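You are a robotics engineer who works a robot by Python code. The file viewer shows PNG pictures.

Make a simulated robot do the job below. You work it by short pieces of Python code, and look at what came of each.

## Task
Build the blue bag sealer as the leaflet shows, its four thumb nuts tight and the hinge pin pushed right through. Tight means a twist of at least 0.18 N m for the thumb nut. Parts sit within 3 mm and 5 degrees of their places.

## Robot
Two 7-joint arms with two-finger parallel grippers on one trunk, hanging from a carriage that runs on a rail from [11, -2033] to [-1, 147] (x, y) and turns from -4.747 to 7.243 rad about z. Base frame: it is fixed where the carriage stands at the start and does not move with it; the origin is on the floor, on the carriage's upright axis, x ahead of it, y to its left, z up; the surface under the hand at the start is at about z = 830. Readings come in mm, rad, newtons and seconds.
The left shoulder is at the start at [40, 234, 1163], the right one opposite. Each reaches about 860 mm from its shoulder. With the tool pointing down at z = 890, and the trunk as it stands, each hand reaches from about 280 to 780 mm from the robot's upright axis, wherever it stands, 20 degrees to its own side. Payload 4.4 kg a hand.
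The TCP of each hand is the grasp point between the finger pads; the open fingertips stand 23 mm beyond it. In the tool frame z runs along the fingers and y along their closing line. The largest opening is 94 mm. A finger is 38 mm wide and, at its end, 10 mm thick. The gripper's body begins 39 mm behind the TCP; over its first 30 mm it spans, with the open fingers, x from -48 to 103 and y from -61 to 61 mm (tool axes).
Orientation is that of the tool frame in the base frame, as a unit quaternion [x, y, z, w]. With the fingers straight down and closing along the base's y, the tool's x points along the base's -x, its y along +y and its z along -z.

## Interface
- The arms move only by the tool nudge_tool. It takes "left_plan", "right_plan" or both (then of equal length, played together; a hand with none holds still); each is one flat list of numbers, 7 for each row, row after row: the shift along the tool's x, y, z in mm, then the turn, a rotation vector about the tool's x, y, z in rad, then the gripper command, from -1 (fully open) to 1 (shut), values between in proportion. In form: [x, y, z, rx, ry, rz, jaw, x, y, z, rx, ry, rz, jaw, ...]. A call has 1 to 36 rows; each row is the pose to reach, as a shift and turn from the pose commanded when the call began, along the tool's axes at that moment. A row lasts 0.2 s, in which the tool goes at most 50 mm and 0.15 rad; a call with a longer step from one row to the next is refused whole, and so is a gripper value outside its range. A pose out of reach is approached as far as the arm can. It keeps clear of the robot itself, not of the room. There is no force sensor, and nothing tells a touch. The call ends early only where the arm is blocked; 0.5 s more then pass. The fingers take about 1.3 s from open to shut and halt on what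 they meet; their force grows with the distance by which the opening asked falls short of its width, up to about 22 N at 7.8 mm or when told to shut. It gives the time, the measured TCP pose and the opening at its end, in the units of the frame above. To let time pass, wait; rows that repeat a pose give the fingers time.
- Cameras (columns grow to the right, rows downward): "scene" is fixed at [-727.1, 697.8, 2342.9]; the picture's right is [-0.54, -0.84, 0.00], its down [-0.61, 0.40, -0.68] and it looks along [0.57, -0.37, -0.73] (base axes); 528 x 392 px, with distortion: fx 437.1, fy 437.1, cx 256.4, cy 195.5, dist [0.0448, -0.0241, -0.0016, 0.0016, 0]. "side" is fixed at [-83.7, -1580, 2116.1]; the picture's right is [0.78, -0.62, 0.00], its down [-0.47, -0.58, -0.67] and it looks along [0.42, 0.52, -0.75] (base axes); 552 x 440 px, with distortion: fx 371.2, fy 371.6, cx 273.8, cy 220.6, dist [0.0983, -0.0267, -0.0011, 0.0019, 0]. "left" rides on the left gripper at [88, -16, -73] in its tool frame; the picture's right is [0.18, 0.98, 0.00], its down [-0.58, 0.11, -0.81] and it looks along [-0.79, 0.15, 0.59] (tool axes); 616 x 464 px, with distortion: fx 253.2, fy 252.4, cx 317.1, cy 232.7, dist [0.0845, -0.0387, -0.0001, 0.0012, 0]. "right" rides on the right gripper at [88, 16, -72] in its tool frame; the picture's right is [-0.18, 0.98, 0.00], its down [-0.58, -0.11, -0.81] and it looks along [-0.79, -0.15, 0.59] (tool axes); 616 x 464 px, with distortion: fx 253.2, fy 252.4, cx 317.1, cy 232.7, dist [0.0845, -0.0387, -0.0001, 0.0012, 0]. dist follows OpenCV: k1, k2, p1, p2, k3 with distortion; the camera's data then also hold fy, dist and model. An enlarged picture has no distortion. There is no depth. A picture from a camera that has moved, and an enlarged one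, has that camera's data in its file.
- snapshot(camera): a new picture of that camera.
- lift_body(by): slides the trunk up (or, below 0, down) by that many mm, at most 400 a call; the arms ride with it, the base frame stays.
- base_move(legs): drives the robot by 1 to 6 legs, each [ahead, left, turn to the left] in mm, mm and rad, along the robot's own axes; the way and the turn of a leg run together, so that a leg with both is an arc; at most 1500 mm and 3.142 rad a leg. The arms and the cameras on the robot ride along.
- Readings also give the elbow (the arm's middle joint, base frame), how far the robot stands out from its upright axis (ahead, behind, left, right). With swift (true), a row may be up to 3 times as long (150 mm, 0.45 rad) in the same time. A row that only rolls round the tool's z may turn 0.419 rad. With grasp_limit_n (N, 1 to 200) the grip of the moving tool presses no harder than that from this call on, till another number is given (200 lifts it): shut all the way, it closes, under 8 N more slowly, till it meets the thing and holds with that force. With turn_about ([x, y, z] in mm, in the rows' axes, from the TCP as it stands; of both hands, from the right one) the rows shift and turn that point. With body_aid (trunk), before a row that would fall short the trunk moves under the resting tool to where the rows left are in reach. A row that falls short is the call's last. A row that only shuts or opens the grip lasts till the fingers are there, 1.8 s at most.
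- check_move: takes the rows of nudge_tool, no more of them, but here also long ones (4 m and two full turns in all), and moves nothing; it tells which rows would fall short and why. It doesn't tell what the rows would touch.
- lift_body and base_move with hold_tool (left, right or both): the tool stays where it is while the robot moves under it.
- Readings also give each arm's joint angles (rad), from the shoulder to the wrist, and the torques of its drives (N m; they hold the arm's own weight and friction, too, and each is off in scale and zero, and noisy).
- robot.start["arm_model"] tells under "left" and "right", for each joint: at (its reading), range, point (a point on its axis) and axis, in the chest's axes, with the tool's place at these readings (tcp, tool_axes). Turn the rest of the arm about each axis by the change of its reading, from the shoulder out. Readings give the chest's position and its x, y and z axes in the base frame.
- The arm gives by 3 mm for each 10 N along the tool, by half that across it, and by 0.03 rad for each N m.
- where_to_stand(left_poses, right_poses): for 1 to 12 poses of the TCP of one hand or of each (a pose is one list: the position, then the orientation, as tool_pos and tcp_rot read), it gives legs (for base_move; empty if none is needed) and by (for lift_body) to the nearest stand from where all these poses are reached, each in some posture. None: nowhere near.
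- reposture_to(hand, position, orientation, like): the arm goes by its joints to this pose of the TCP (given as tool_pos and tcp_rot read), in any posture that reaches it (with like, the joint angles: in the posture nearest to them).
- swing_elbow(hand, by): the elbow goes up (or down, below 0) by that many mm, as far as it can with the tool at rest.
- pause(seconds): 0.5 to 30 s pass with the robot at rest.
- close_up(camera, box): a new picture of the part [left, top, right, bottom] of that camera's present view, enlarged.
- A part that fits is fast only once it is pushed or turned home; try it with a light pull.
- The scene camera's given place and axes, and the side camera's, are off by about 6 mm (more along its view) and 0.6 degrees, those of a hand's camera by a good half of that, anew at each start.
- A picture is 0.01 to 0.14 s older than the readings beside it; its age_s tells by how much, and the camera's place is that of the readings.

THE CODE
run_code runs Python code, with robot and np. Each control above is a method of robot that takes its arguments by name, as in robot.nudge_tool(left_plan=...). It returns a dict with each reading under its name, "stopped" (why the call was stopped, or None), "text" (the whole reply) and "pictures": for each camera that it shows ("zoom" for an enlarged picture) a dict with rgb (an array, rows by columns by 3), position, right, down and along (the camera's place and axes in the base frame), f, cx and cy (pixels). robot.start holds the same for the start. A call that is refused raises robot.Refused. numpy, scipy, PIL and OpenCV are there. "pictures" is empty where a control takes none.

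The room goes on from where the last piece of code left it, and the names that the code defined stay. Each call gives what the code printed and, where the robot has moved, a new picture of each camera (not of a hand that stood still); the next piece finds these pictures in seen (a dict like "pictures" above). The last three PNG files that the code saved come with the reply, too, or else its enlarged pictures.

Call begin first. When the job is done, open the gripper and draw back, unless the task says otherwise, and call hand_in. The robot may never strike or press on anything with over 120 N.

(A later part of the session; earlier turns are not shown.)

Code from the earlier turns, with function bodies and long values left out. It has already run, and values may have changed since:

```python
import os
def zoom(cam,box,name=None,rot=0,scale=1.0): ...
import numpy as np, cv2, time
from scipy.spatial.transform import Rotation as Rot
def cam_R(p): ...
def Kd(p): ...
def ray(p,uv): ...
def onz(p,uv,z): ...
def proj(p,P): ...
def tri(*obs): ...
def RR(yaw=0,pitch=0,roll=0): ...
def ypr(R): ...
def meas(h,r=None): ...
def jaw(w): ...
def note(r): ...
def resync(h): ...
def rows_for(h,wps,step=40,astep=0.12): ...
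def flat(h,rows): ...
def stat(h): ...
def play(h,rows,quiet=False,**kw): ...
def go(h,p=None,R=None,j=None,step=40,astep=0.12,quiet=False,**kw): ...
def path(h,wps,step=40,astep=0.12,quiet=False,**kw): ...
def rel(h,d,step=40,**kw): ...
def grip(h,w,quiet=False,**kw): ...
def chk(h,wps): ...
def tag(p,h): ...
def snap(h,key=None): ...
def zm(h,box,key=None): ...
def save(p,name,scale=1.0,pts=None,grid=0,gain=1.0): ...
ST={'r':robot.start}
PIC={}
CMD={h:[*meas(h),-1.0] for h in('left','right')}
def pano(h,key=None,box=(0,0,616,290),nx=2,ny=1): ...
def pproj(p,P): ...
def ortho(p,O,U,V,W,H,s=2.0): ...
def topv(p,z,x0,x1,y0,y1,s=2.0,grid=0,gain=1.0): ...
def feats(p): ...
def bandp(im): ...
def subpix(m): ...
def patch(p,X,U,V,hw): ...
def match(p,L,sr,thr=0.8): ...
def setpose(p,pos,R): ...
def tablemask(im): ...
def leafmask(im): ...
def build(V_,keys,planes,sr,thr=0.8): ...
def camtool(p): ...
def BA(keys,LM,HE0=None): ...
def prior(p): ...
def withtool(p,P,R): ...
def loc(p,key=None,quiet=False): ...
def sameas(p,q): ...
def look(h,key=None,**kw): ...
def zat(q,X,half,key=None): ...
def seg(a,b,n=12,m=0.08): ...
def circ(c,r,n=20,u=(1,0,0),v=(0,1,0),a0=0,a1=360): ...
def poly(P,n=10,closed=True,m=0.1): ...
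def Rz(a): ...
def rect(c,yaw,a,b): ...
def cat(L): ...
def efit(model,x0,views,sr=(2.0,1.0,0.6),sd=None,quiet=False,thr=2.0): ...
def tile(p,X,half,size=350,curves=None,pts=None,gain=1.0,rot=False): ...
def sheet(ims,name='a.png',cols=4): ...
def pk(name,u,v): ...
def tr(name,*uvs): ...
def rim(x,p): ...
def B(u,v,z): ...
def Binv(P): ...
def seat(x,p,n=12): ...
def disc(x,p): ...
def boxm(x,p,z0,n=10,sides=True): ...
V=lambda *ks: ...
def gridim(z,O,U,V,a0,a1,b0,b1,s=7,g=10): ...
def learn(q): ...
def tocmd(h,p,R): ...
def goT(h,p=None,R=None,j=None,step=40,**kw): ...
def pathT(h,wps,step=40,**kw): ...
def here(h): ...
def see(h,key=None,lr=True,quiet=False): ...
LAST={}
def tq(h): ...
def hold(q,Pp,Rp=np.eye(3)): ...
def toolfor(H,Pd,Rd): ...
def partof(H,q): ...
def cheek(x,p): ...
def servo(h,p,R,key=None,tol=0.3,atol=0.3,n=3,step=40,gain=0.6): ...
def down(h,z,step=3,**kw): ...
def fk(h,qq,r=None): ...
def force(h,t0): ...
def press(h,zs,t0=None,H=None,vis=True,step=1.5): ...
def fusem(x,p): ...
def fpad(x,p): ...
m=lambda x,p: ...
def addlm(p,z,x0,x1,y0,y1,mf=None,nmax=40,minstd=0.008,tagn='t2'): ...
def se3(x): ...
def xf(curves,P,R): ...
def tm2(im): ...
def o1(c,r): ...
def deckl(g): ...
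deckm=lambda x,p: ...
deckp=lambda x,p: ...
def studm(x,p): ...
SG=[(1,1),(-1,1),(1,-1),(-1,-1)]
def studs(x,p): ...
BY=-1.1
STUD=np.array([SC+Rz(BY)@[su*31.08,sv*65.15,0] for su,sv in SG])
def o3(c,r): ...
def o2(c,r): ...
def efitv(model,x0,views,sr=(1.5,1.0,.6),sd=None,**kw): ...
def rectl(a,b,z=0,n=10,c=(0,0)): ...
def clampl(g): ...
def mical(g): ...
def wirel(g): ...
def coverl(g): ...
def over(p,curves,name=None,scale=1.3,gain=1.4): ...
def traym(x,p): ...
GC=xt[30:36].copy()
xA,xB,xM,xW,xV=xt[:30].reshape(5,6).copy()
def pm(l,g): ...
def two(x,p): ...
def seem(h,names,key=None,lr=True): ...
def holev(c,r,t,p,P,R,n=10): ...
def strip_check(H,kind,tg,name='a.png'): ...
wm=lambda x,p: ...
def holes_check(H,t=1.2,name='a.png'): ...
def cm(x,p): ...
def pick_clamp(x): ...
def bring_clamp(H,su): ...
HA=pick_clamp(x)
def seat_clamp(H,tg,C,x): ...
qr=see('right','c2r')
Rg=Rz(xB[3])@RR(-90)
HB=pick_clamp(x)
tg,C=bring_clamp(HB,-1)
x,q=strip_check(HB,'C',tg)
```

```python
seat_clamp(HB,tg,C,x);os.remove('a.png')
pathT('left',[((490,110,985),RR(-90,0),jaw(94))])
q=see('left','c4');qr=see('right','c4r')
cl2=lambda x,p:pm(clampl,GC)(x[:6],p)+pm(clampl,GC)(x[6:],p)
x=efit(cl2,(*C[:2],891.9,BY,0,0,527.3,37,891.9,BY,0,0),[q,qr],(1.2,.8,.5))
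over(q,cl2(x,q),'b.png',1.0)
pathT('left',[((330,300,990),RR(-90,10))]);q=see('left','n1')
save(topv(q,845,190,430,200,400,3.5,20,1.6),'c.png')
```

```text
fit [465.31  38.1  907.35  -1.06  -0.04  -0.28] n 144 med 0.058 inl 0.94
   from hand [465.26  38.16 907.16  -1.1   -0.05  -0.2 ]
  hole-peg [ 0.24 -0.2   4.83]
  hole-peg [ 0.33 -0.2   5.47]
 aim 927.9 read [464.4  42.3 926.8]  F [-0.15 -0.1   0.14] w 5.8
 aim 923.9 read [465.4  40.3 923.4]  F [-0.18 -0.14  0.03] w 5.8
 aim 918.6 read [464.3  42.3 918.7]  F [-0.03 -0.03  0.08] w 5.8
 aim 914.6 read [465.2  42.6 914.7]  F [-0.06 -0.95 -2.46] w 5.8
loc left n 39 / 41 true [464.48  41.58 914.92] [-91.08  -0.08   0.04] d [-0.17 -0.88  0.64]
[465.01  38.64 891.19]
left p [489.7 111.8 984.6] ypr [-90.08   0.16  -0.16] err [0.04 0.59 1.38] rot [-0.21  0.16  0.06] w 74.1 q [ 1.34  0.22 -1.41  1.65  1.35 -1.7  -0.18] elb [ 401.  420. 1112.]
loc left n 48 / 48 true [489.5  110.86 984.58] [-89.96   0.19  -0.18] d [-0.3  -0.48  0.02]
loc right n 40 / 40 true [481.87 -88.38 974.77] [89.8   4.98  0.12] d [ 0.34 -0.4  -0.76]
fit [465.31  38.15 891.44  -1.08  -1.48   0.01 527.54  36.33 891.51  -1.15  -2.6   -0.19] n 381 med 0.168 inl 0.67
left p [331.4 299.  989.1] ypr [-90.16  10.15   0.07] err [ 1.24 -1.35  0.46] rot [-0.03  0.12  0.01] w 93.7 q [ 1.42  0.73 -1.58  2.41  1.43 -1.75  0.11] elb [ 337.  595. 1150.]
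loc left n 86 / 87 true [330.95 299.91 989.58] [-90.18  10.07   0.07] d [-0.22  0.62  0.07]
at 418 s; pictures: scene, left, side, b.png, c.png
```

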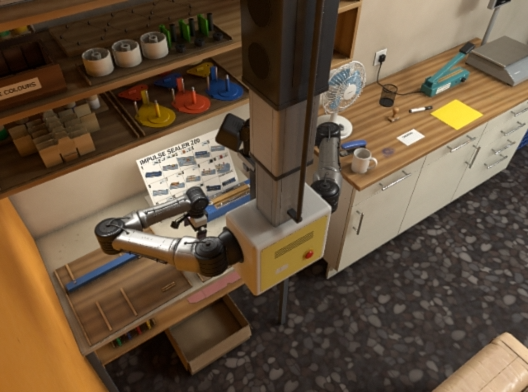

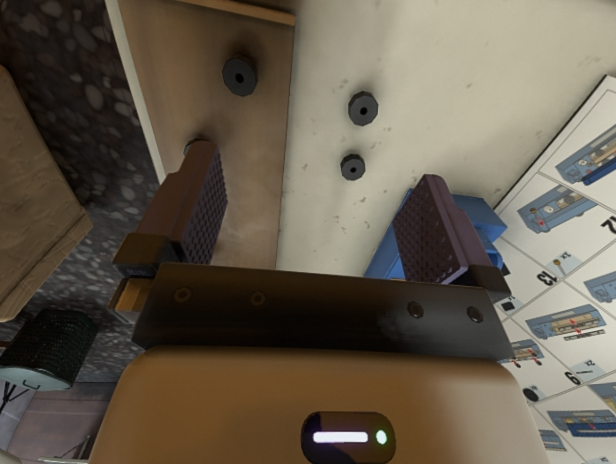

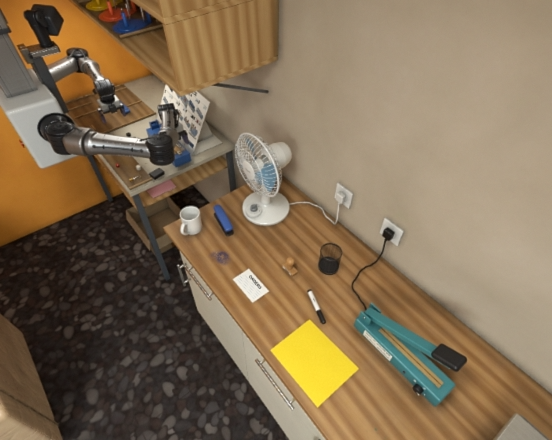

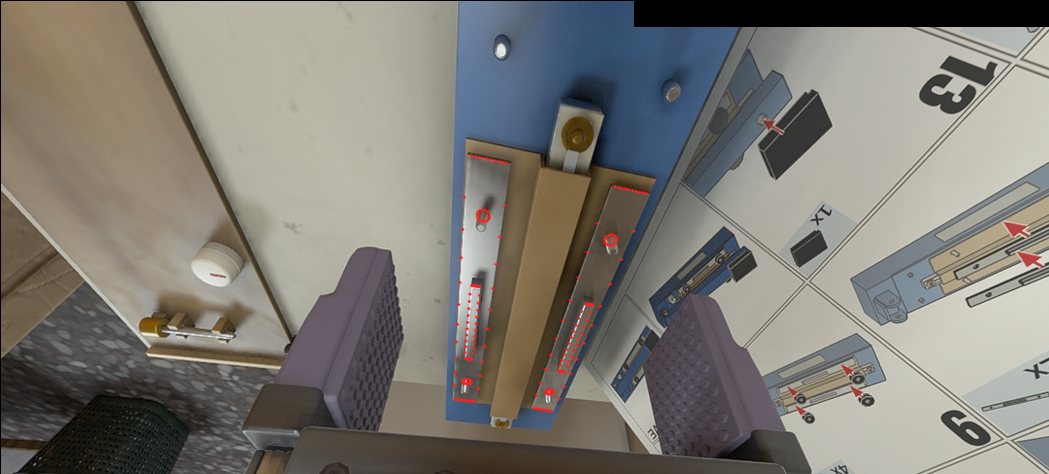

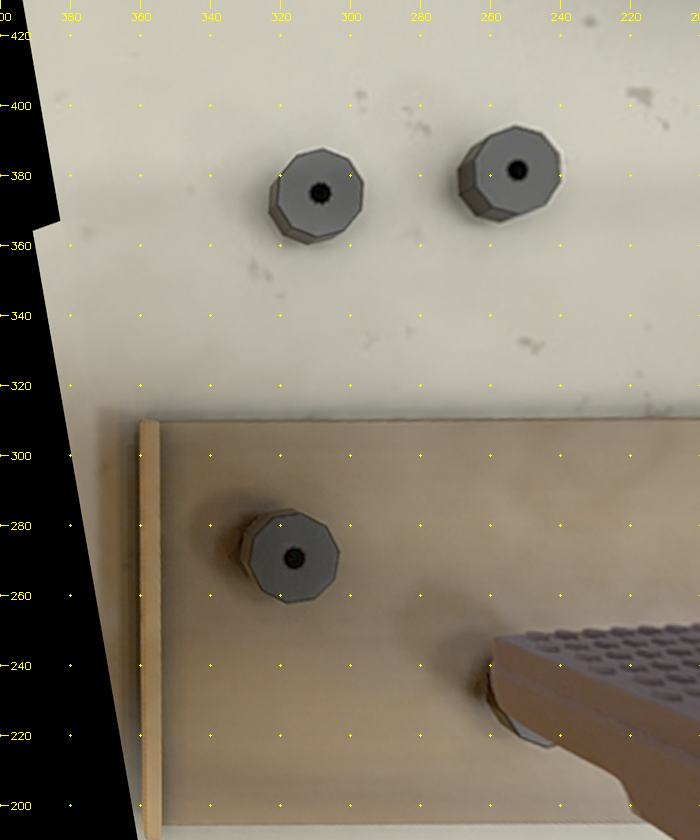

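```python
def deca(c,yaw,r):
    a=np.radians(yaw+18+36*np.arange(10));return np.array(c,float)+np.c_[r*np.cos(a),r*np.sin(a),0*a]
def nutm(x,p): return poly(deca(x[:3],x[3],x[4]),4,m=.2)+[circ(x[:3],x[5],12)]
pathT('left',[((330,330,930),RR(-90,-10))]);q2=see('left','n2')
zs_=zat(q2,(381,252,840),22,'n2z')
NUT=[]
for c,ks in[((381.5,252,847),['n1','n2','cl1','cl4','cl5','t5']),((375,308,847),['n1','n2','cl1','cl4','cl2']),((270.5,316,853),['n1','n2','cl3','cl5','cl7']),((229,246,853),['n2','r1','cl3','cl7','k1l'])]:
    best=None
    for y0 in(0,12,24):
        vs=V(*ks);x=efit(nutm,(*c,y0,12.7,2.8),vs,(3,2,1,.6),quiet=True)
        # score by edge strength
        sc=0
        for p in vs:
            g=cv2.GaussianBlur(cv2.cvtColor(p['rgb'],cv2.COLOR_RGB2GRAY).astype(np.float32),(0,0),.8);gm=np.hypot(cv2.Sobel(g,-1,1,0),cv2.Sobel(g,-1,0,1))
            uv=pproj(p,cat(nutm(x,p))[0]).astype(np.float32);sc+=cv2.remap(gm,uv[None,:,0],uv[None,:,1],1).mean()
        if best is None or sc>best[0]:best=(sc,x)
    NUT.append(best[1]);print(best[1])
sheet([tile(PIC['n2'],x[:3],20,280,nutm(x,0),gain=1.8) for x in NUT]+[tile(zs_,(381,252,840),20,280,nutm(NUT[0],0),gain=2)]+[tile(PIC[k],x[:3],20,280,nutm(x,0),gain=1.8) for x,k in zip(NUT,['n1','n1','n1','r1'])]+[tile(PIC['p3'],(375,308,840),20,280,gain=2)],cols=5)
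```

```text
left p [329.8 330.5 930.7] ypr [-90.22  -9.98  -0.22] err [0.58 0.06 1.65] rot [-0.09  0.33 -0.28] w 93.7 q [ 1.22  1.01 -1.56  2.42  1.26 -1.35 -0.17] elb [ 252.  675. 1120.]
loc left n 67 / 67 true [328.6  330.18 930.39] [-90.25  -9.9   -0.21] d [-0.92  0.16 -0.3 ]
[381.09 253.1  846.53  21.29  12.87   2.99]
[374.47 309.14 846.64  14.07  12.87   3.06]
[271.98 318.04 852.71   9.3   12.86   2.96]
[232.34 247.72 853.01  15.85  12.77   2.84]
at 419 s; pictures: scene, left, side, a.png
```

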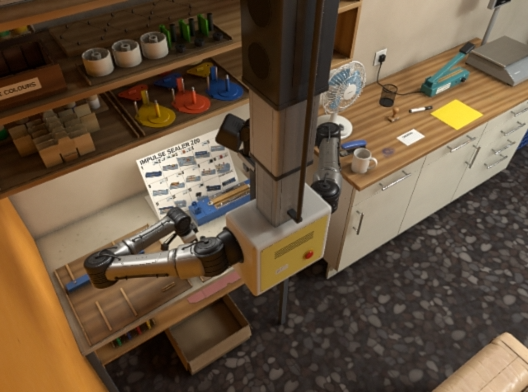

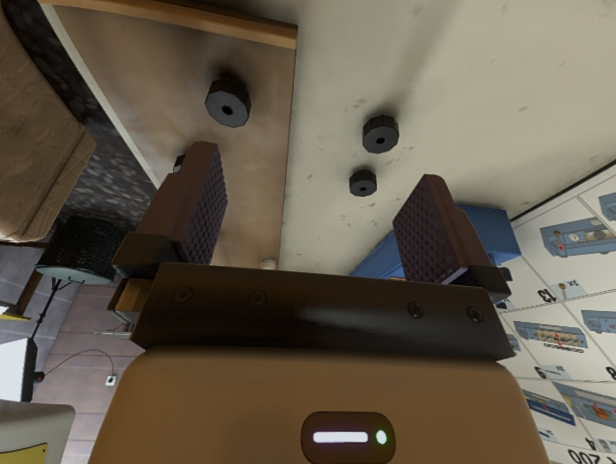

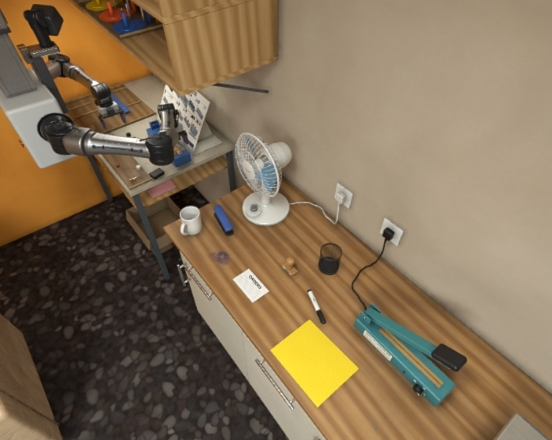

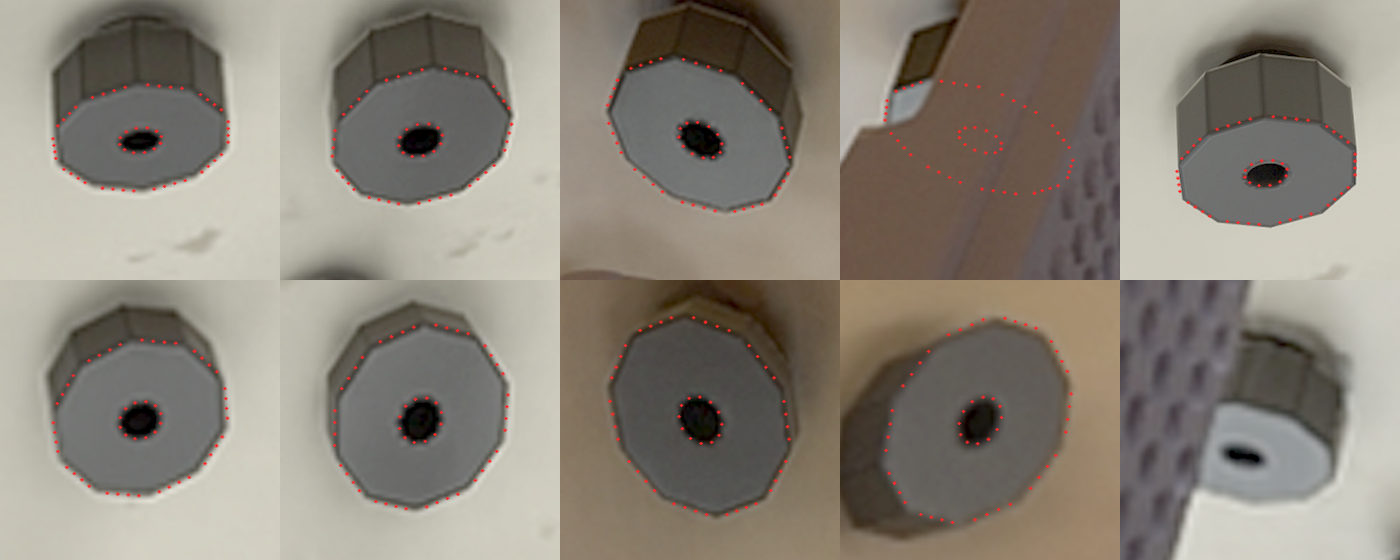

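```python
pathT('left',[((400,420,1000),RR(-90,0)),((480,520,1000),RR(-90,0))])
def nutvis(x,p): return poly(deca(x[:3],x[3],12.65),5,m=.2)+[circ(x[:3],2.75,16)]
def pick_nut(i,yaw0=90):
    x=NUT[i][:4].copy();yaw=x[3]-90;yaw+=36*np.round((yaw0-yaw)/36);Rg=RR(yaw);Pg=x[:3]+[0,0,16.0]
    pathT('right',[((here('right')[0][0],here('right')[0][1],975),None),((Pg[0],Pg[1],975),Rg,jaw(38)),(Pg+[0,0,28],Rg,None,20)])
    q=see('right');z=zat(q,x[:3],22)
    x1=efit(nutvis,x,[z],(2,1.2,.7,.5),sd=[3,3,.05,10]);ims=[tile(z,x[:3],20,350,nutvis(x1,z),gain=1.8)]
    if np.linalg.norm(x1[:2]-x[:2])>2: sheet(ims);raise RuntimeError('moved')
    Rg=RR(yaw+x1[3]-x[3]);Pg=x1[:3]+[0,0,16.0]
    goT('right',Pg,Rg,step=8,quiet=True);grip('right',None,grasp_limit_n=200)
    qg=see('right');rel('right',(0,0,10),step=4,quiet=True);rel('right',(0,0,40),step=15,quiet=True)
    zh=zat(qg,x[:3],22)
    x2=efit(lambda x,p:[circ(x[:3],2.75,24)],x1[:3],[zh],(1.5,1,.5),sd=[3,3,.02])
    ims+=[tile(zh,x[:3],20,350,nutvis(np.r_[x2,x1[3]],z),gain=2.2)];sheet(ims)
    H=hold(qg,x2);print('in hand',H[0]);return H
Hn=pick_nut(0)
```

```text
left p [480.2 518.9 999.2] ypr [-89.84  -0.08   0.41] err [-0.41 -1.36  0.54] rot [-0.09 -0.09 -0.14] w 93.7 q [ 1.39  1.18 -1.44  1.88  1.49 -1.55 -0.87] elb [ 210.  705. 1168.]
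right p [380.4 251.5 890.8] ypr [75.62  0.    0.  ] err [-0.04 -0.92  0.47] rot [-0.12  0.01  0.13] w 38.3 q [ 1.31  0.02 -1.71  1.71  1.28 -1.47  0.4 ] elb [ 401.  -75. 1097.]
loc right n 18 / 18 true [381.28 251.8  890.08] [75.61 -0.07 -0.08] d [-0.06  0.39 -0.65]
fit [381.33 253.27 846.53  20.91] n 63 med 0.131 inl 0.81
right p [380.9 253.9 861.9] ypr [74.63 -0.02 -0.16] err [ 0.41  0.02 -0.88] rot [-0.1  -0.24 -0.16] w 24.1 q [ 1.26  0.01 -1.74  1.67  1.24 -1.44  0.4 ] elb [ 396.  -68. 1078.]
loc right n 18 / 19 true [381.   253.56 861.83] [74.64  0.05 -0.06] d [-0.04  0.21  0.28]
fit [380.68 253.45 846.53] n 20 med 0.07 inl 0.8
in hand [ 0.17  0.3  15.3 ]
at 430 s; pictures: scene, right, left, side, a.png
```

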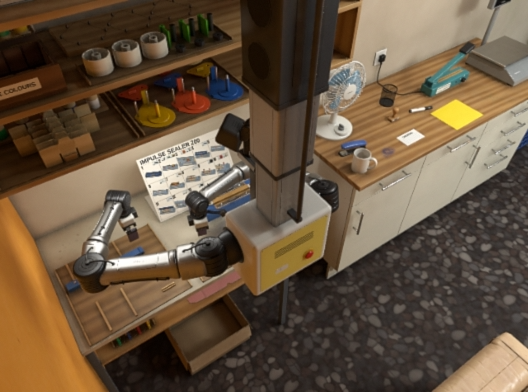

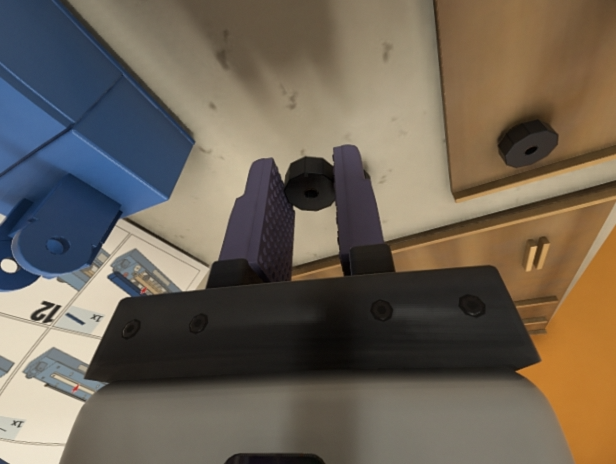

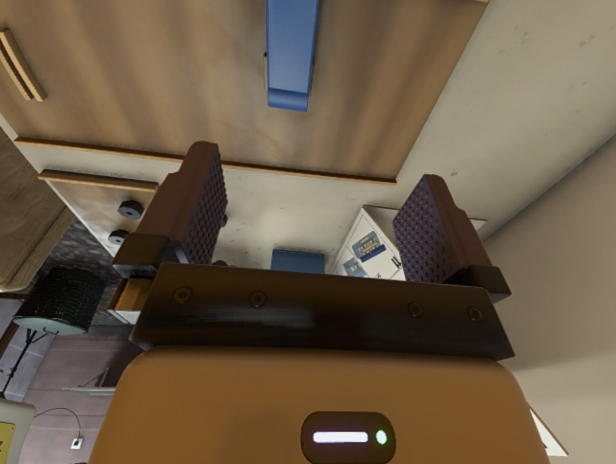

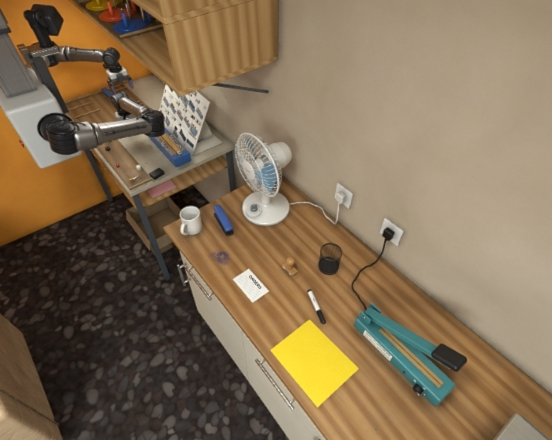

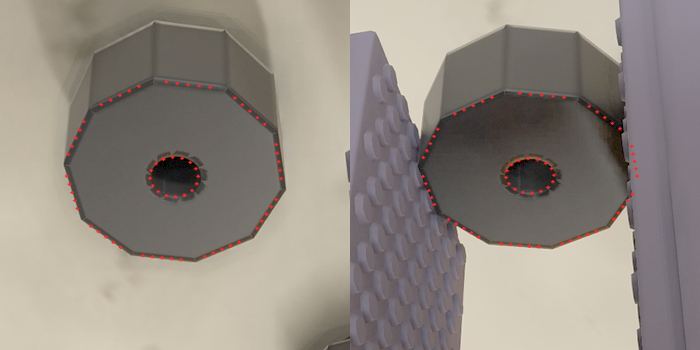

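```python
def nut_over(H,S,yaw=140):
    R=RR(yaw);Pt=S+[0,0,16]-R@H[0]
    pathT('right',[((here('right')[0][0],here('right')[0][1],975),None),((Pt[0],Pt[1],975),R),(Pt+[0,0,14],R,None,15)])
    return Pt,R
S_=STUD[1]
Pt,Rn=nut_over(Hn,S_)
pathT('left',[((400,330,985),RR(-75,-10))])
q=servo('right',Pt+[0,0,8],Rn,n=1,step=5)
q=servo('right',Pt+[0,0,2.5],Rn,n=3,step=3,tol=.35,atol=.4)
ql=see('left');zl=zat(ql,S_,25);z=zat(q,S_+[0,0,5],25)
Pp,_=partof(Hn,q);print(Pp-S_)
sheet([tile(p,S_+[0,0,5],22,500,[circ(Pp,2.75),circ(Pp-[0,0,16],8)],pts=S_,gain=1.8) for p in(z,zl)])
```

```text
right p [467.5 104.9 947.1] ypr [139.76  -0.11   0.04] err [ 1.67  0.8  -1.35] rot [-0.1  -0.02 -0.4 ] w 24.1 q [ 1.44  0.4  -1.65  1.82  1.43 -1.48 -1.  ] elb [ 396. -213. 1148.]
left p [399.4 327.4 984.8] ypr [-74.68 -10.35   0.25] err [-1.21 -2.86  1.14] rot [-0.28 -0.01  0.06] w 93.7 q [ 1.36  0.96 -1.49  2.27  1.42 -1.4  -0.  ] elb [ 274.  663. 1144.]
 servo right n 49 err [0.66 1.18 0.86] [ 0.02  0.16 -0.21]
 servo right n 48 err [-0.   -0.25 -0.08] [0.01 0.15 0.28]
loc left n 108 / 109 true [399.79 329.01 984.91] [-74.72 -10.38   0.17] d [0.02 0.95 0.27]
[-0.04 -0.25 18.42]
at 436 s; pictures: scene, right, left, side, a.png
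```

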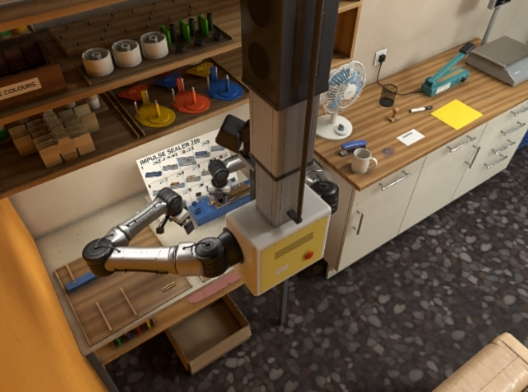

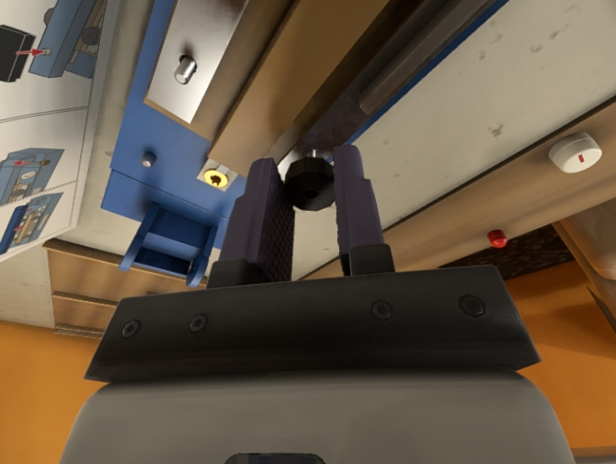

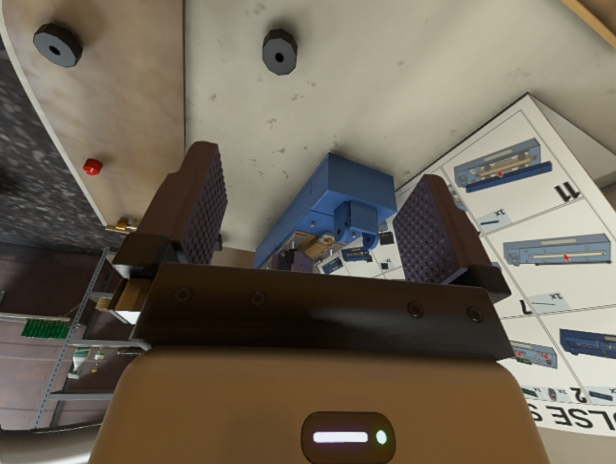

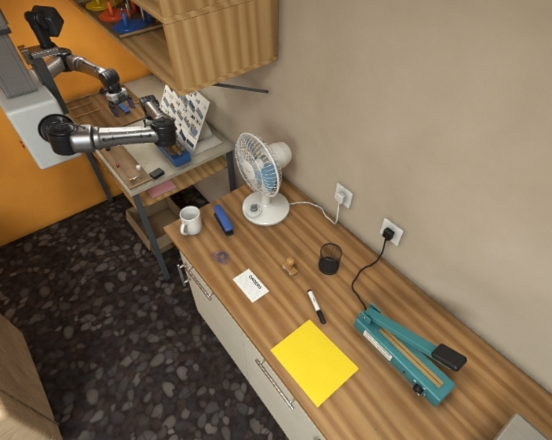

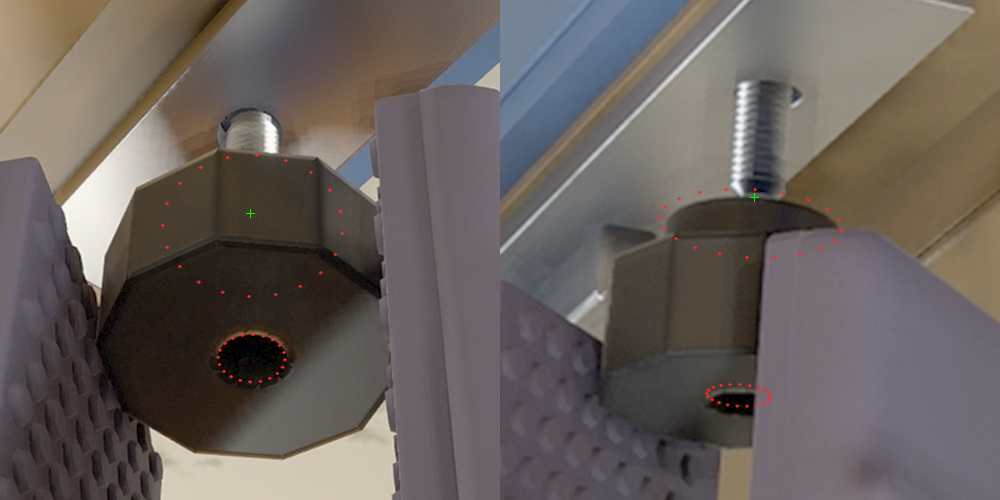

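```python
def tqavg(h,n=4):
    T=[]
    for i in range(n): note(robot.pause(seconds=0.5));T.append(tq(h))
    return np.mean(T,0),np.std(T,0)
t0,s=tqavg('right',6);print(t0,s)
print(Pt)
press('right',[Pt[2],Pt[2]-1.5,Pt[2]-3,Pt[2]-4.5],t0)
q=LAST['right'];ql=see('left');zl=zat(ql,S_,25);z=zat(q,S_+[0,0,5],25)
Pp,_=partof(Hn,q);print(Pp-S_)
sheet([tile(p,S_+[0,0,5],22,400,[circ(Pp,2.75)],pts=S_,gain=1.8) for p in(z,zl)])
```

```text
[21.28 -0.58  8.95  1.12  0.02 -0.02 -0.15] [0.56 0.36 0.59 0.35 0.05 0.06 0.05]
[466.34 103.78 933.5 ]
 aim 933.5 read [466.4 102.7 933.4] true [466.25 103.58 933.99] [140.27  -0.13   0.07] n46 F [ 0.18  0.46 -1.17] w 24.1
 aim 932.0 read [466.4 102.8 932.4] true [466.19 103.53 931.85] [140.28  -0.14   0.08] n45 F [-0.58  0.77 -0.1 ] w 24.1
 aim 930.5 read [466.1 102.9 931.3] true [466.23 103.6  930.75] [140.27  -0.14   0.08] n45 F [0.71 0.4  0.02] w 24.1
 aim 929.0 read [465.1 103.1 928.3] true [466.11 103.67 928.85] [140.26  -0.11   0.05] n44 F [ 0.69  1.73 -0.66] w 24.1
loc left n 109 / 110 true [399.81 328.98 984.9 ] [-74.72 -10.38   0.17] d [0.04 1.02 0.26]
[-0.25 -0.1  11.35]
at 442 s; pictures: scene, right, side, a.png
```

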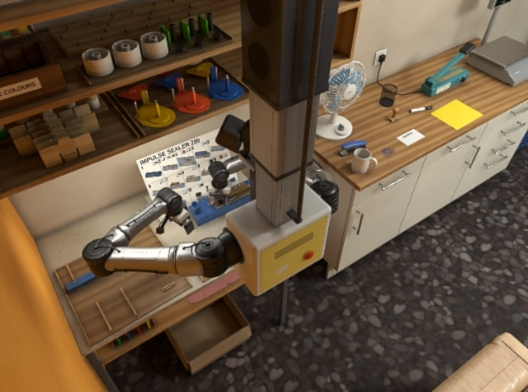

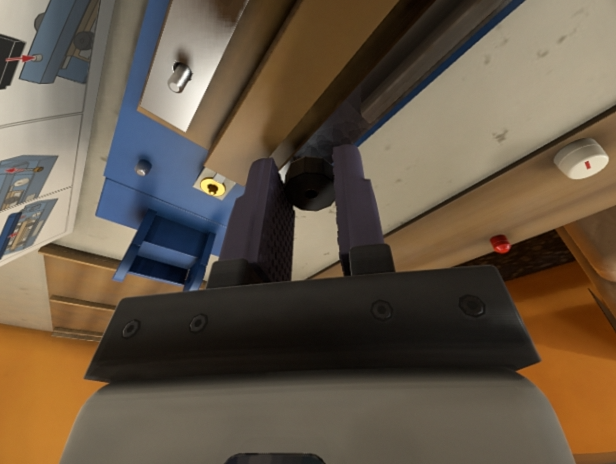

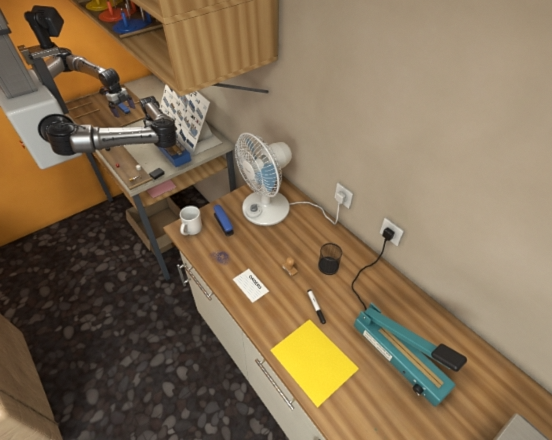

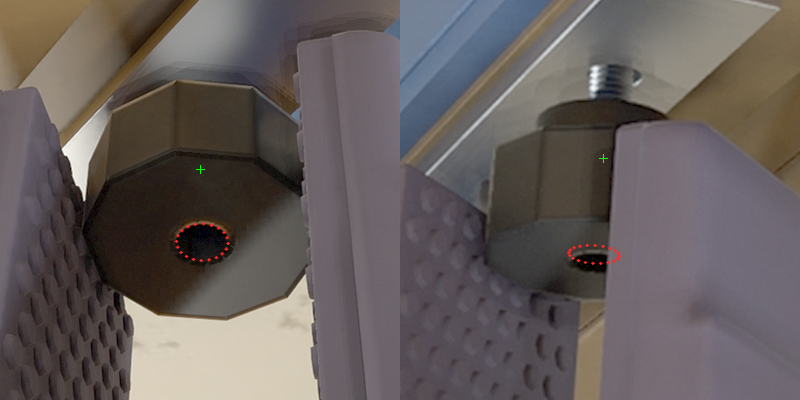

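```python
for zt in [927.5,926,924.5,923,921.5]:
    press('right',[zt],t0)
    if LAST['right']['true'][0][2]-zt>1.3: break
q=LAST['right'];zl=zat(see('left'),S_,25)
Pp,_=partof(Hn,q);print(Pp-S_)
sheet([tile(zl,S_,22,400,[circ(Pp,2.75)],pts=S_,gain=1.8)])
```

```text
aim 927.5 read [465.8 102.7 928.5] true [466.12 103.59 927.41] [140.28  -0.13   0.08] n46 F [-0.47  1.03 -1.17] w 24.1
 aim 926.0 read [465.9 103.  926.2] true [466.05 103.67 926.26] [140.28  -0.13   0.08] n45 F [-0.41  1.36 -1.48] w 24.1
 aim 924.5 read [466.  104.1 925.7] true [466.08 103.83 924.83] [140.28  -0.14  -0.  ] n42 F [-0.16  1.52 -1.25] w 24.4
 aim 923.0 read [466.  104.1 925.7] true [466.14 103.86 924.86] [140.28  -0.14  -0.01] n43 F [-0.27 -1.23 -5.47] w 24.1
loc left n 108 / 109 true [399.91 329.02 984.91] [-74.72 -10.38   0.18] d [0.03 0.96 0.27]
[-0.22  0.11  7.36]
at 443 s; pictures: scene, right, side, a.png
```

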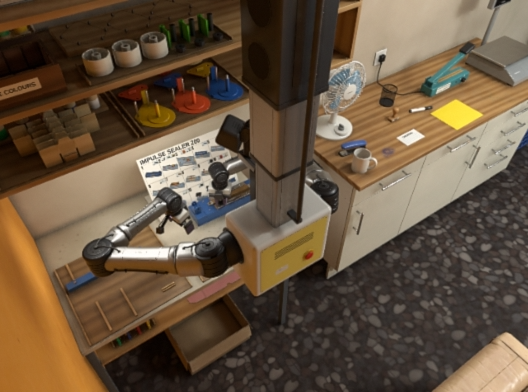

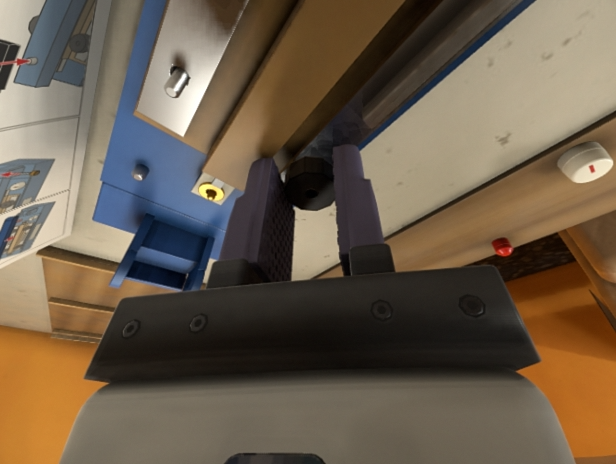

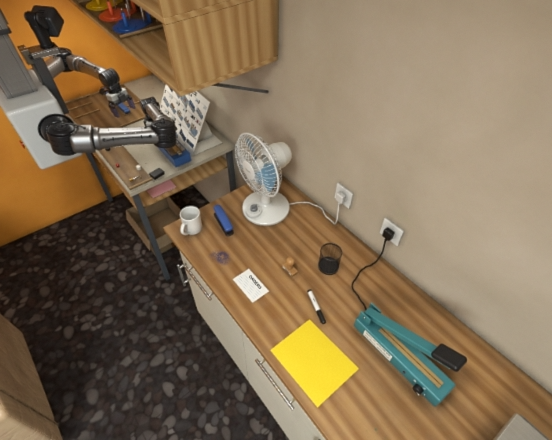

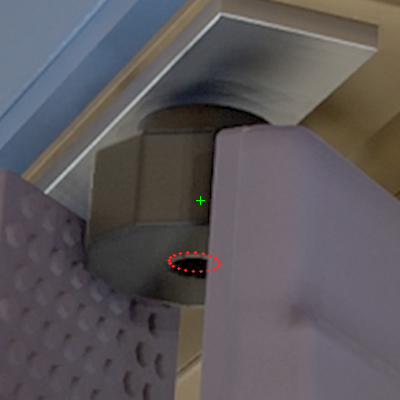

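```python
def spin(h,deg,dz=0,rate=0.3,j=None):
    "deg>0: clockwise seen from above, about the tool's own axis"
    p,R,j0=CMD[h];n=max(1,int(np.ceil(abs(np.radians(deg))/rate)));j=j0 if j is None else j
    rows=[(p,R@Rot.from_euler('z',deg*i/n,degrees=True).as_matrix(),j) for i in range(1,n+1)]
    play(h,rows,quiet=True)
    if dz: rel(h,(0,0,dz),quiet=True)
def t7(h,n=3):
    T=[tq(h)[6]]
    for i in range(n-1): note(robot.pause(seconds=0.5));T.append(tq(h)[6])
    return np.mean(T)
def state(h,n=3):
    t=t7(h,n);q=see(h,lr=False,quiet=True);y=ypr(q['true'][1]);yc=ypr(CMD[h][1])[0]
    print(' true',q['true'][0],y,'lag %.2f'%((y[0]-yc+180)%360-180),'t7 %.3f'%t,'w',ST['r'][h+'_width'],'q7',ST['r'][h+'_joint angles'][6],'n',q['n']);return t,q
for i in range(3):
    spin('right',72);t,q=state('right')
    if abs(t)>0.35:break
zl=zat(see('left'),S_,25);z=zat(q,S_+[0,0,5],25);Pp,_=partof(Hn,q)
sheet([tile(p,S_,22,400,[circ(Pp,2.75)],pts=S_,gain=1.8) for p in(z,zl)])
```

```text
true [466.53 103.68 924.58] [68.03 -0.25 -0.21] lag -0.33 t7 -0.157 w 24.0 q7 0.234 n 58
 true [466.36 103.05 924.46] [-3.99 -0.13  0.13] lag -0.36 t7 -0.133 w 24.1 q7 1.468 n 24
 true [466.01 103.73 924.09] [-75.88   0.07  -0.07] lag -0.25 t7 -0.120 w 23.2 q7 2.688 n 32
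loc left n 109 / 109 true [400.26 329.36 985.04] [-74.72 -10.36   0.21] d [0.12 0.64 0.21]
at 451 s; pictures: scene, right, side, a.png
```

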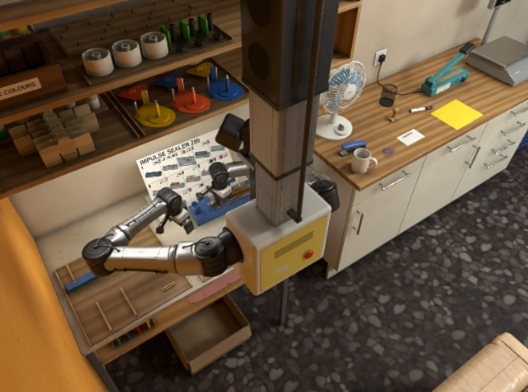

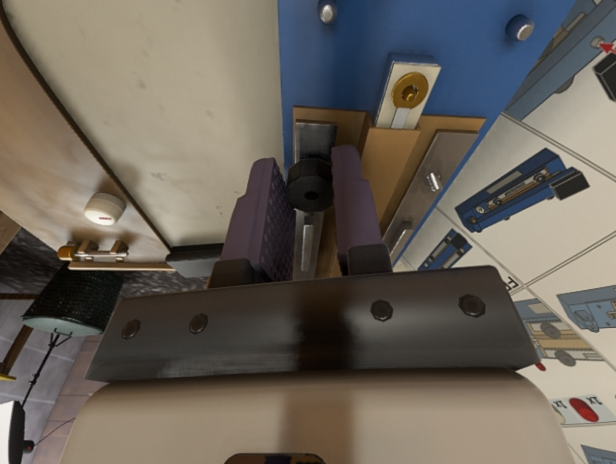

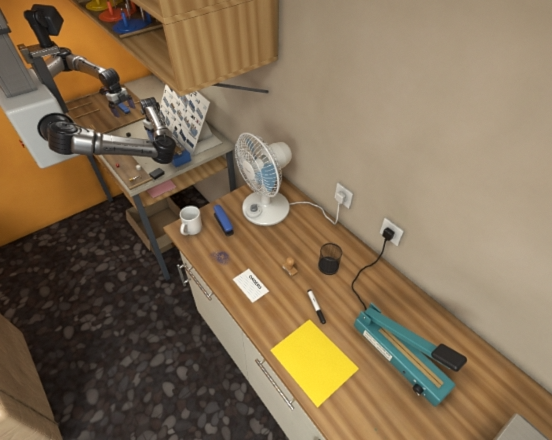

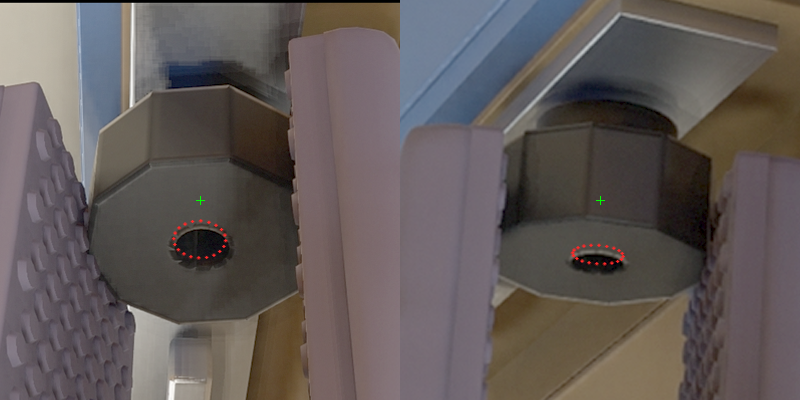

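```python
def nut_z(h,S,q=None,z0=909.5,show=None):
    q=q or see(h,lr=False,quiet=True);z=zat(q,[S[0],S[1],z0],20)
    # hole rim at the stud axis
    best=efit(lambda x,p:[circ((S[0]+x[1],S[1]+x[2],x[0]),2.75,24)],(z0,0,0),[z],(1.5,1,.5),sd=[3,.08,.08],quiet=True)
    if show is not None: show.append(tile(z,[S[0],S[1],z0],18,300,[circ((S[0],S[1],best[0]),2.75)],gain=2.2))
    return best[0]
def regrip(h,S,back=216,ztop=None,force_n=10,pre=0.8):
    grip(h,33,quiet=True);rel(h,(0,0,1.0),quiet=True)
    spin(h,-back,rate=.41)
    q=see(h,quiet=True);zt=nut_z(h,S,q,ztop,SHOW);e=q['true'][0]-[S[0],S[1],zt+16.3]
    print(' nut top %.2f'%zt,'tcp err',e)
    rel(h,-e*[.7,.7,1],quiet=True)
    grip(h,None,quiet=True,grasp_limit_n=force_n)
    rel(h,(0,0,-pre),quiet=True);return zt
def run(h,total=216,step=12,lim=0.13,base=-0.14):
    T=[];done=0
    while done<total-1e-6:
        spin(h,step);done+=step;t=tq(h)[6]-base
        if t>lim*.8: t=t7(h,4)-base
        T.append(t)
        if t>lim or ST['r'][h+'_width']>24.9: print(' stop at',done,np.array(T),ST['r'][h+'_width']);return done,True
    print(' free',np.array(T),ST['r'][h+'_width']);return done,False
SHOW=[];zt=909.3
for k in range(2):
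    zt=regrip('right',S_,216,zt)
    done,hit=run('right')
    if hit:break
t,q=state('right');sheet(SHOW)
```

```text
nut top 909.22 tcp err [-0.29 -0.02 -1.27]
 free [ 0.09  0.07  0.08 -0.05 -0.06  0.08 -0.02  0.04 -0.01  0.06 -0.05  0.01  0.03 -0.06 -0.07 -0.09 -0.06  0.08] 23.4
 nut top 909.21 tcp err [-0.55 -0.14  0.11]
 free [ 0.03  0.08  0.05 -0.1   0.05  0.06 -0.02  0.02  0.08  0.06  0.04  0.03  0.06  0.08  0.02  0.05  0.    0.05] 24.1
 true [465.94 103.64 924.87] [-75.85  -0.13   0.02] lag -0.22 t7 -0.163 w 24.1 q7 2.69 n 35
at 495 s; pictures: scene, side, a.png
```

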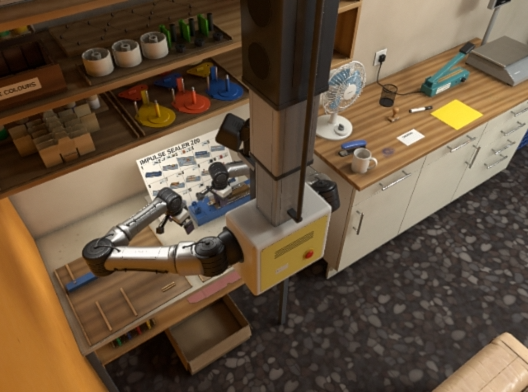

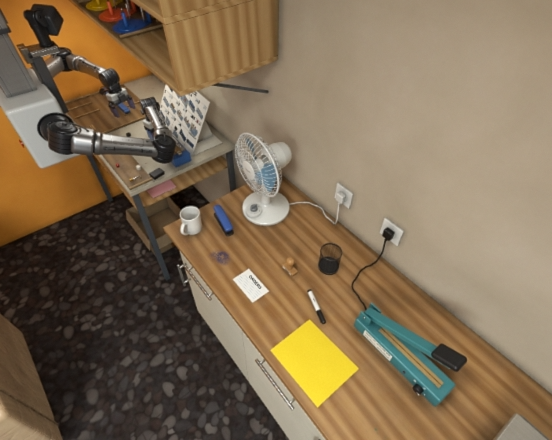

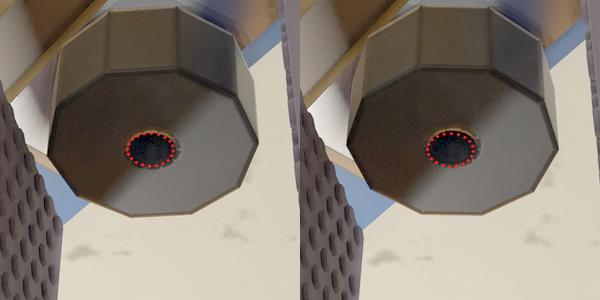

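```python
def nut_z(h,S,q=None,z0=909.5,show=None):
    q=q or see(h,lr=False,quiet=True);z=zat(q,[S[0],S[1],z0],20)
    y0=ypr(q['true'][1])[0]+90
    m=lambda x,p:poly(deca((S[0]+x[1],S[1]+x[2],x[0]),x[3],12.7),6,m=.15)+[(c[0]-[0,0,12],c[1]) for c in poly(deca((S[0]+x[1],S[1]+x[2],x[0]),x[3],12.7),6,m=.15)]*0
    best=efit(m,(z0,0,0,y0),[z],(1.5,1,.5),sd=[3,.04,.04,6],quiet=True)
    if show is not None: show.append(tile(z,[S[0],S[1],z0],18,300,m(best,z),gain=2.2))
    NY[0]=best[3]-y0
    return best[0]
NY=[0];SHOW=[]
for k in range(3):
    zt=regrip('right',S_,216,zt);print(' yaw off',NY)
    done,hit=run('right')
    if hit:break
t,q=state('right');zl=zat(see('left'),S_,25);SHOW.append(tile(zl,S_,18,300,gain=2));sheet(SHOW)
```

```text
nut top 908.35 tcp err [0.17 0.04 0.97]
 yaw off [np.float64(2.285288674801677)]
 free [ 0.    0.07  0.09 -0.06 -0.03  0.1  -0.02  0.1   0.   -0.02  0.04  0.04 -0.05  0.08 -0.01  0.02 -0.04  0.01] 24.8
 nut top 907.90 tcp err [0.34 0.68 0.48]
 yaw off [np.float64(1.9983103065709997)]
 stop at 12 [0.05] 25.0
 true [466.35 103.62 924.41] [128.37   0.1   -0.05] lag 0.01 t7 -0.097 w 25.0 q7 -0.805 n 45
loc left n 103 / 104 true [400.14 329.29 984.94] [-74.73 -10.37   0.2 ] d [-0.49 -0.12  0.81]
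at 522 s; pictures: scene, right, side, a.png
```

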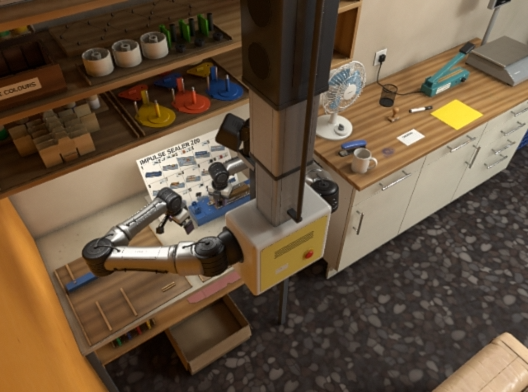

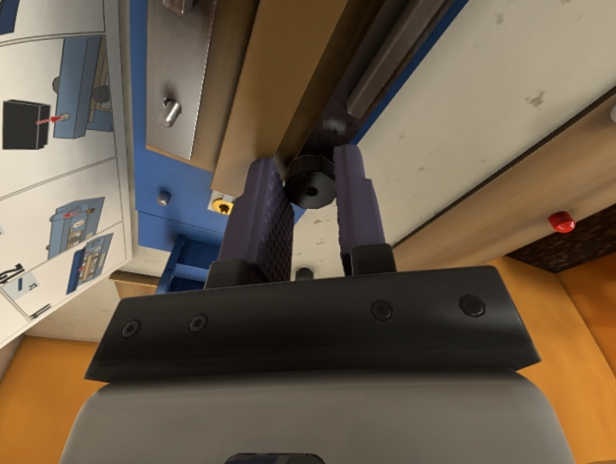

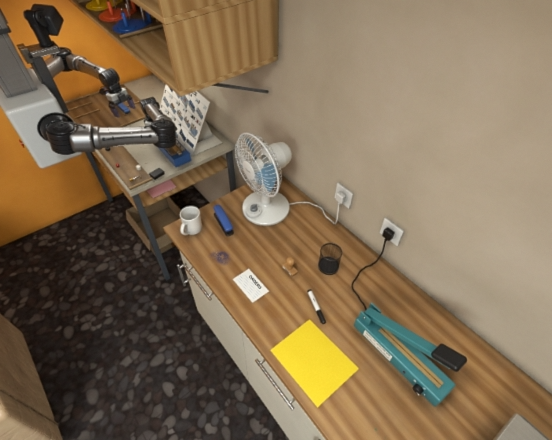

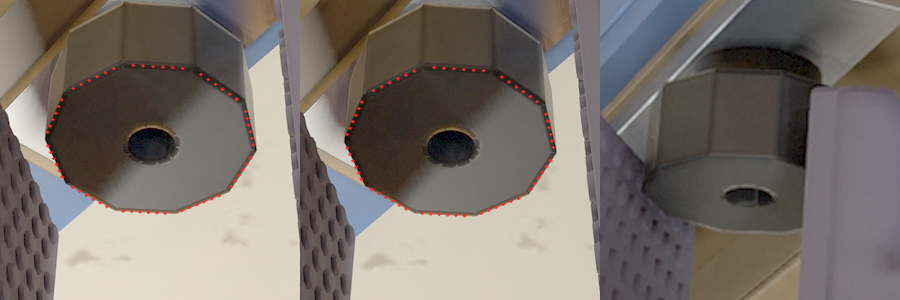

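```python
def run(h,total=216,step=12,lim=0.12,base=-0.13):
    T=[];done=0
    while done<total-1e-6:
        spin(h,step);done+=step;t=tq(h)[6]-base
        if t>lim*.6: t=t7(h,5)-base
        T.append(t)
        if t>lim: print(' stop at',done,np.array(T),ST['r'][h+'_width']);return done,True
    print(' free',np.array(T),ST['r'][h+'_width']);return done,False
SHOW=[]
done,hit=run('right',204);done+=12
if not hit:
    zt=regrip('right',S_,216,zt);done,hit=run('right')
t,q=state('right',6);zl=zat(see('left'),S_,25);SHOW.append(tile(zl,S_,18,300,gain=2));z=zat(q,S_+[0,0,5],20);SHOW.append(tile(z,S_+[0,0,5],18,300,gain=2));sheet(SHOW)
```

```text
free [ 0.06  0.06 -0.02  0.07  0.01  0.05 -0.05 -0.04  0.07  0.06  0.03  0.04  0.07  0.07  0.07  0.09  0.06] 23.3
 nut top 907.45 tcp err [ 0.31 -0.78  0.12]
 free [ 0.09  0.06  0.08  0.02  0.05  0.06  0.03  0.04  0.04  0.07  0.08 -0.05  0.07 -0.02 -0.06  0.09  0.06  0.  ] 24.6
 true [465.63 104.63 924.12] [-75.83  -0.17   0.16] lag -0.20 t7 -0.163 w 24.6 q7 2.691 n 35
loc left n 109 / 109 true [399.79 329.38 984.91] [-74.72 -10.36   0.19] d [-0.18  0.76  0.99]
at 602 s; pictures: scene, right, side, a.png
```

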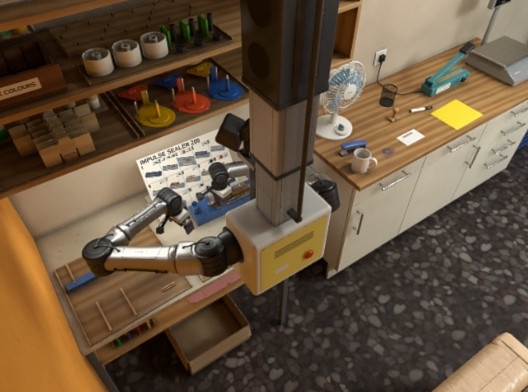

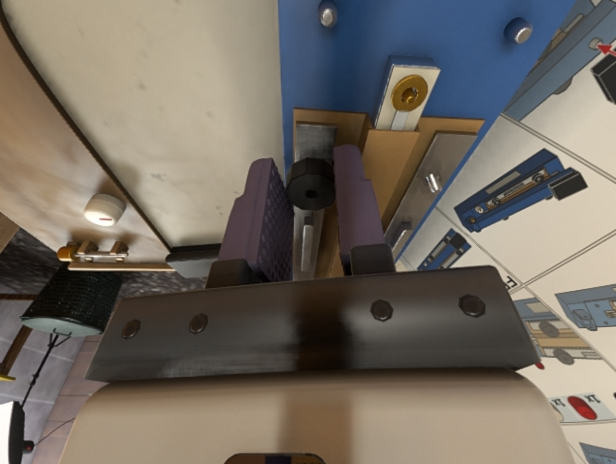

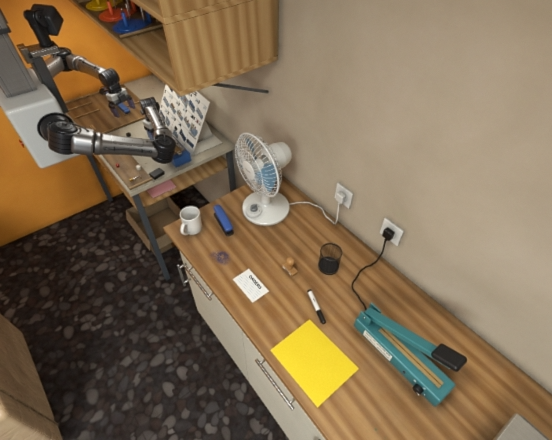

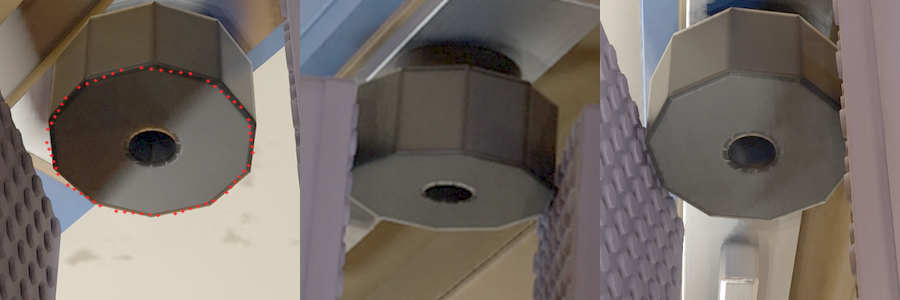

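```python
def score(p,cv):
    g=cv2.GaussianBlur(cv2.cvtColor(p['rgb'],cv2.COLOR_RGB2GRAY).astype(np.float32),(0,0),1.2);gm=np.hypot(cv2.Sobel(g,-1,1,0),cv2.Sobel(g,-1,0,1))
    uv=pproj(p,cat(cv)[0]).astype(np.float32);return np.sqrt(cv2.remap(gm,uv[None,:,0],uv[None,:,1],1)).mean()
def nut_pose(q,S,z0=907.5,show=None,z=None):
    z=z or zat(q,[S[0],S[1],z0],18)
    m=lambda x,p:poly(deca((S[0]+x[1],S[1]+x[2],x[0]),x[3],x[4]),8,m=.08)
    R=[]
    for y0 in(0,9,18,27):
        x=efit(m,(z0,0,0,y0,12.6),[z],(1.5,1,.5),sd=[2,.1,.1,10,.05],quiet=True,thr=1);R.append((score(z,m(x,z)),x))
    x=max(R,key=lambda r:r[0])[1]
    if show is not None: show.append(tile(z,[S[0],S[1],z0],17,340,m(x,z),gain=2.2))
    return x[0],x[3]%36
def grip_flats(h,S,yaw_t,depth=15.8):
    grip(h,33,quiet=True);rel(h,(0,0,1.0),quiet=True)
    spin(h,(ypr(CMD[h][1])[0]-yaw_t),rate=.41)
    q=see(h,quiet=True);zt,ny=nut_pose(q,S,show=SHOW);y=ypr(q['true'][1])[0]
    d=(y+90-ny+18)%36-18;e=q['true'][0]-[S[0],S[1],zt+depth];print(' nut top %.2f yaw %.1f turn %.1f'%(zt,ny,d),e)
    spin(h,d);rel(h,-e*[.7,.7,1],quiet=True)
    grip(h,None,quiet=True,grasp_limit_n=200);return zt,ny
SHOW=[]
zt,ny=grip_flats('right',S_,90)
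t,q=state('right',5);print(nut_pose(q,S_,show=SHOW))
for i in range(6):
    spin('right',4);t=tq('right')[6];q=see('right',lr=False,quiet=True);y=ypr(q['true'][1])[0]
    print('t7 %.2f'%t,'w',ST['r']['right_width'],'lag %.2f'%(y-ypr(CMD['right'][1])[0]),'hand %.1f'%((y+90)%36),'nut',np.array(nut_pose(q,S_,show=SHOW)))
sheet(SHOW)
```

```text
nut top 907.49 yaw 13.4 turn -13.3 [-0.22 -0.52  1.37]
 true [466.35 103.67 923.32] [103.11   0.08  -0.21] lag -0.16 t7 -0.154 w 24.3 q7 -0.368 n 46
(np.float64(907.4491015423177), np.float64(13.824251709164423))
t7 0.06 w 23.9 lag 0.02 hand 9.3 nut [907.46  14.04]
t7 -0.26 w 23.3 lag -0.08 hand 5.2 nut [907.49  13.38]
t7 0.04 w 23.0 lag 0.09 hand 1.4 nut [907.63  14.46]
t7 0.09 w 23.1 lag 0.51 hand 33.8 nut [907.59  11.78]
t7 0.08 w 23.1 lag 0.50 hand 29.8 nut [907.56   7.65]
t7 0.12 w 23.1 lag 0.58 hand 25.8 nut [907.44   5.29]
at 613 s; pictures: scene, right, side, a.png
```

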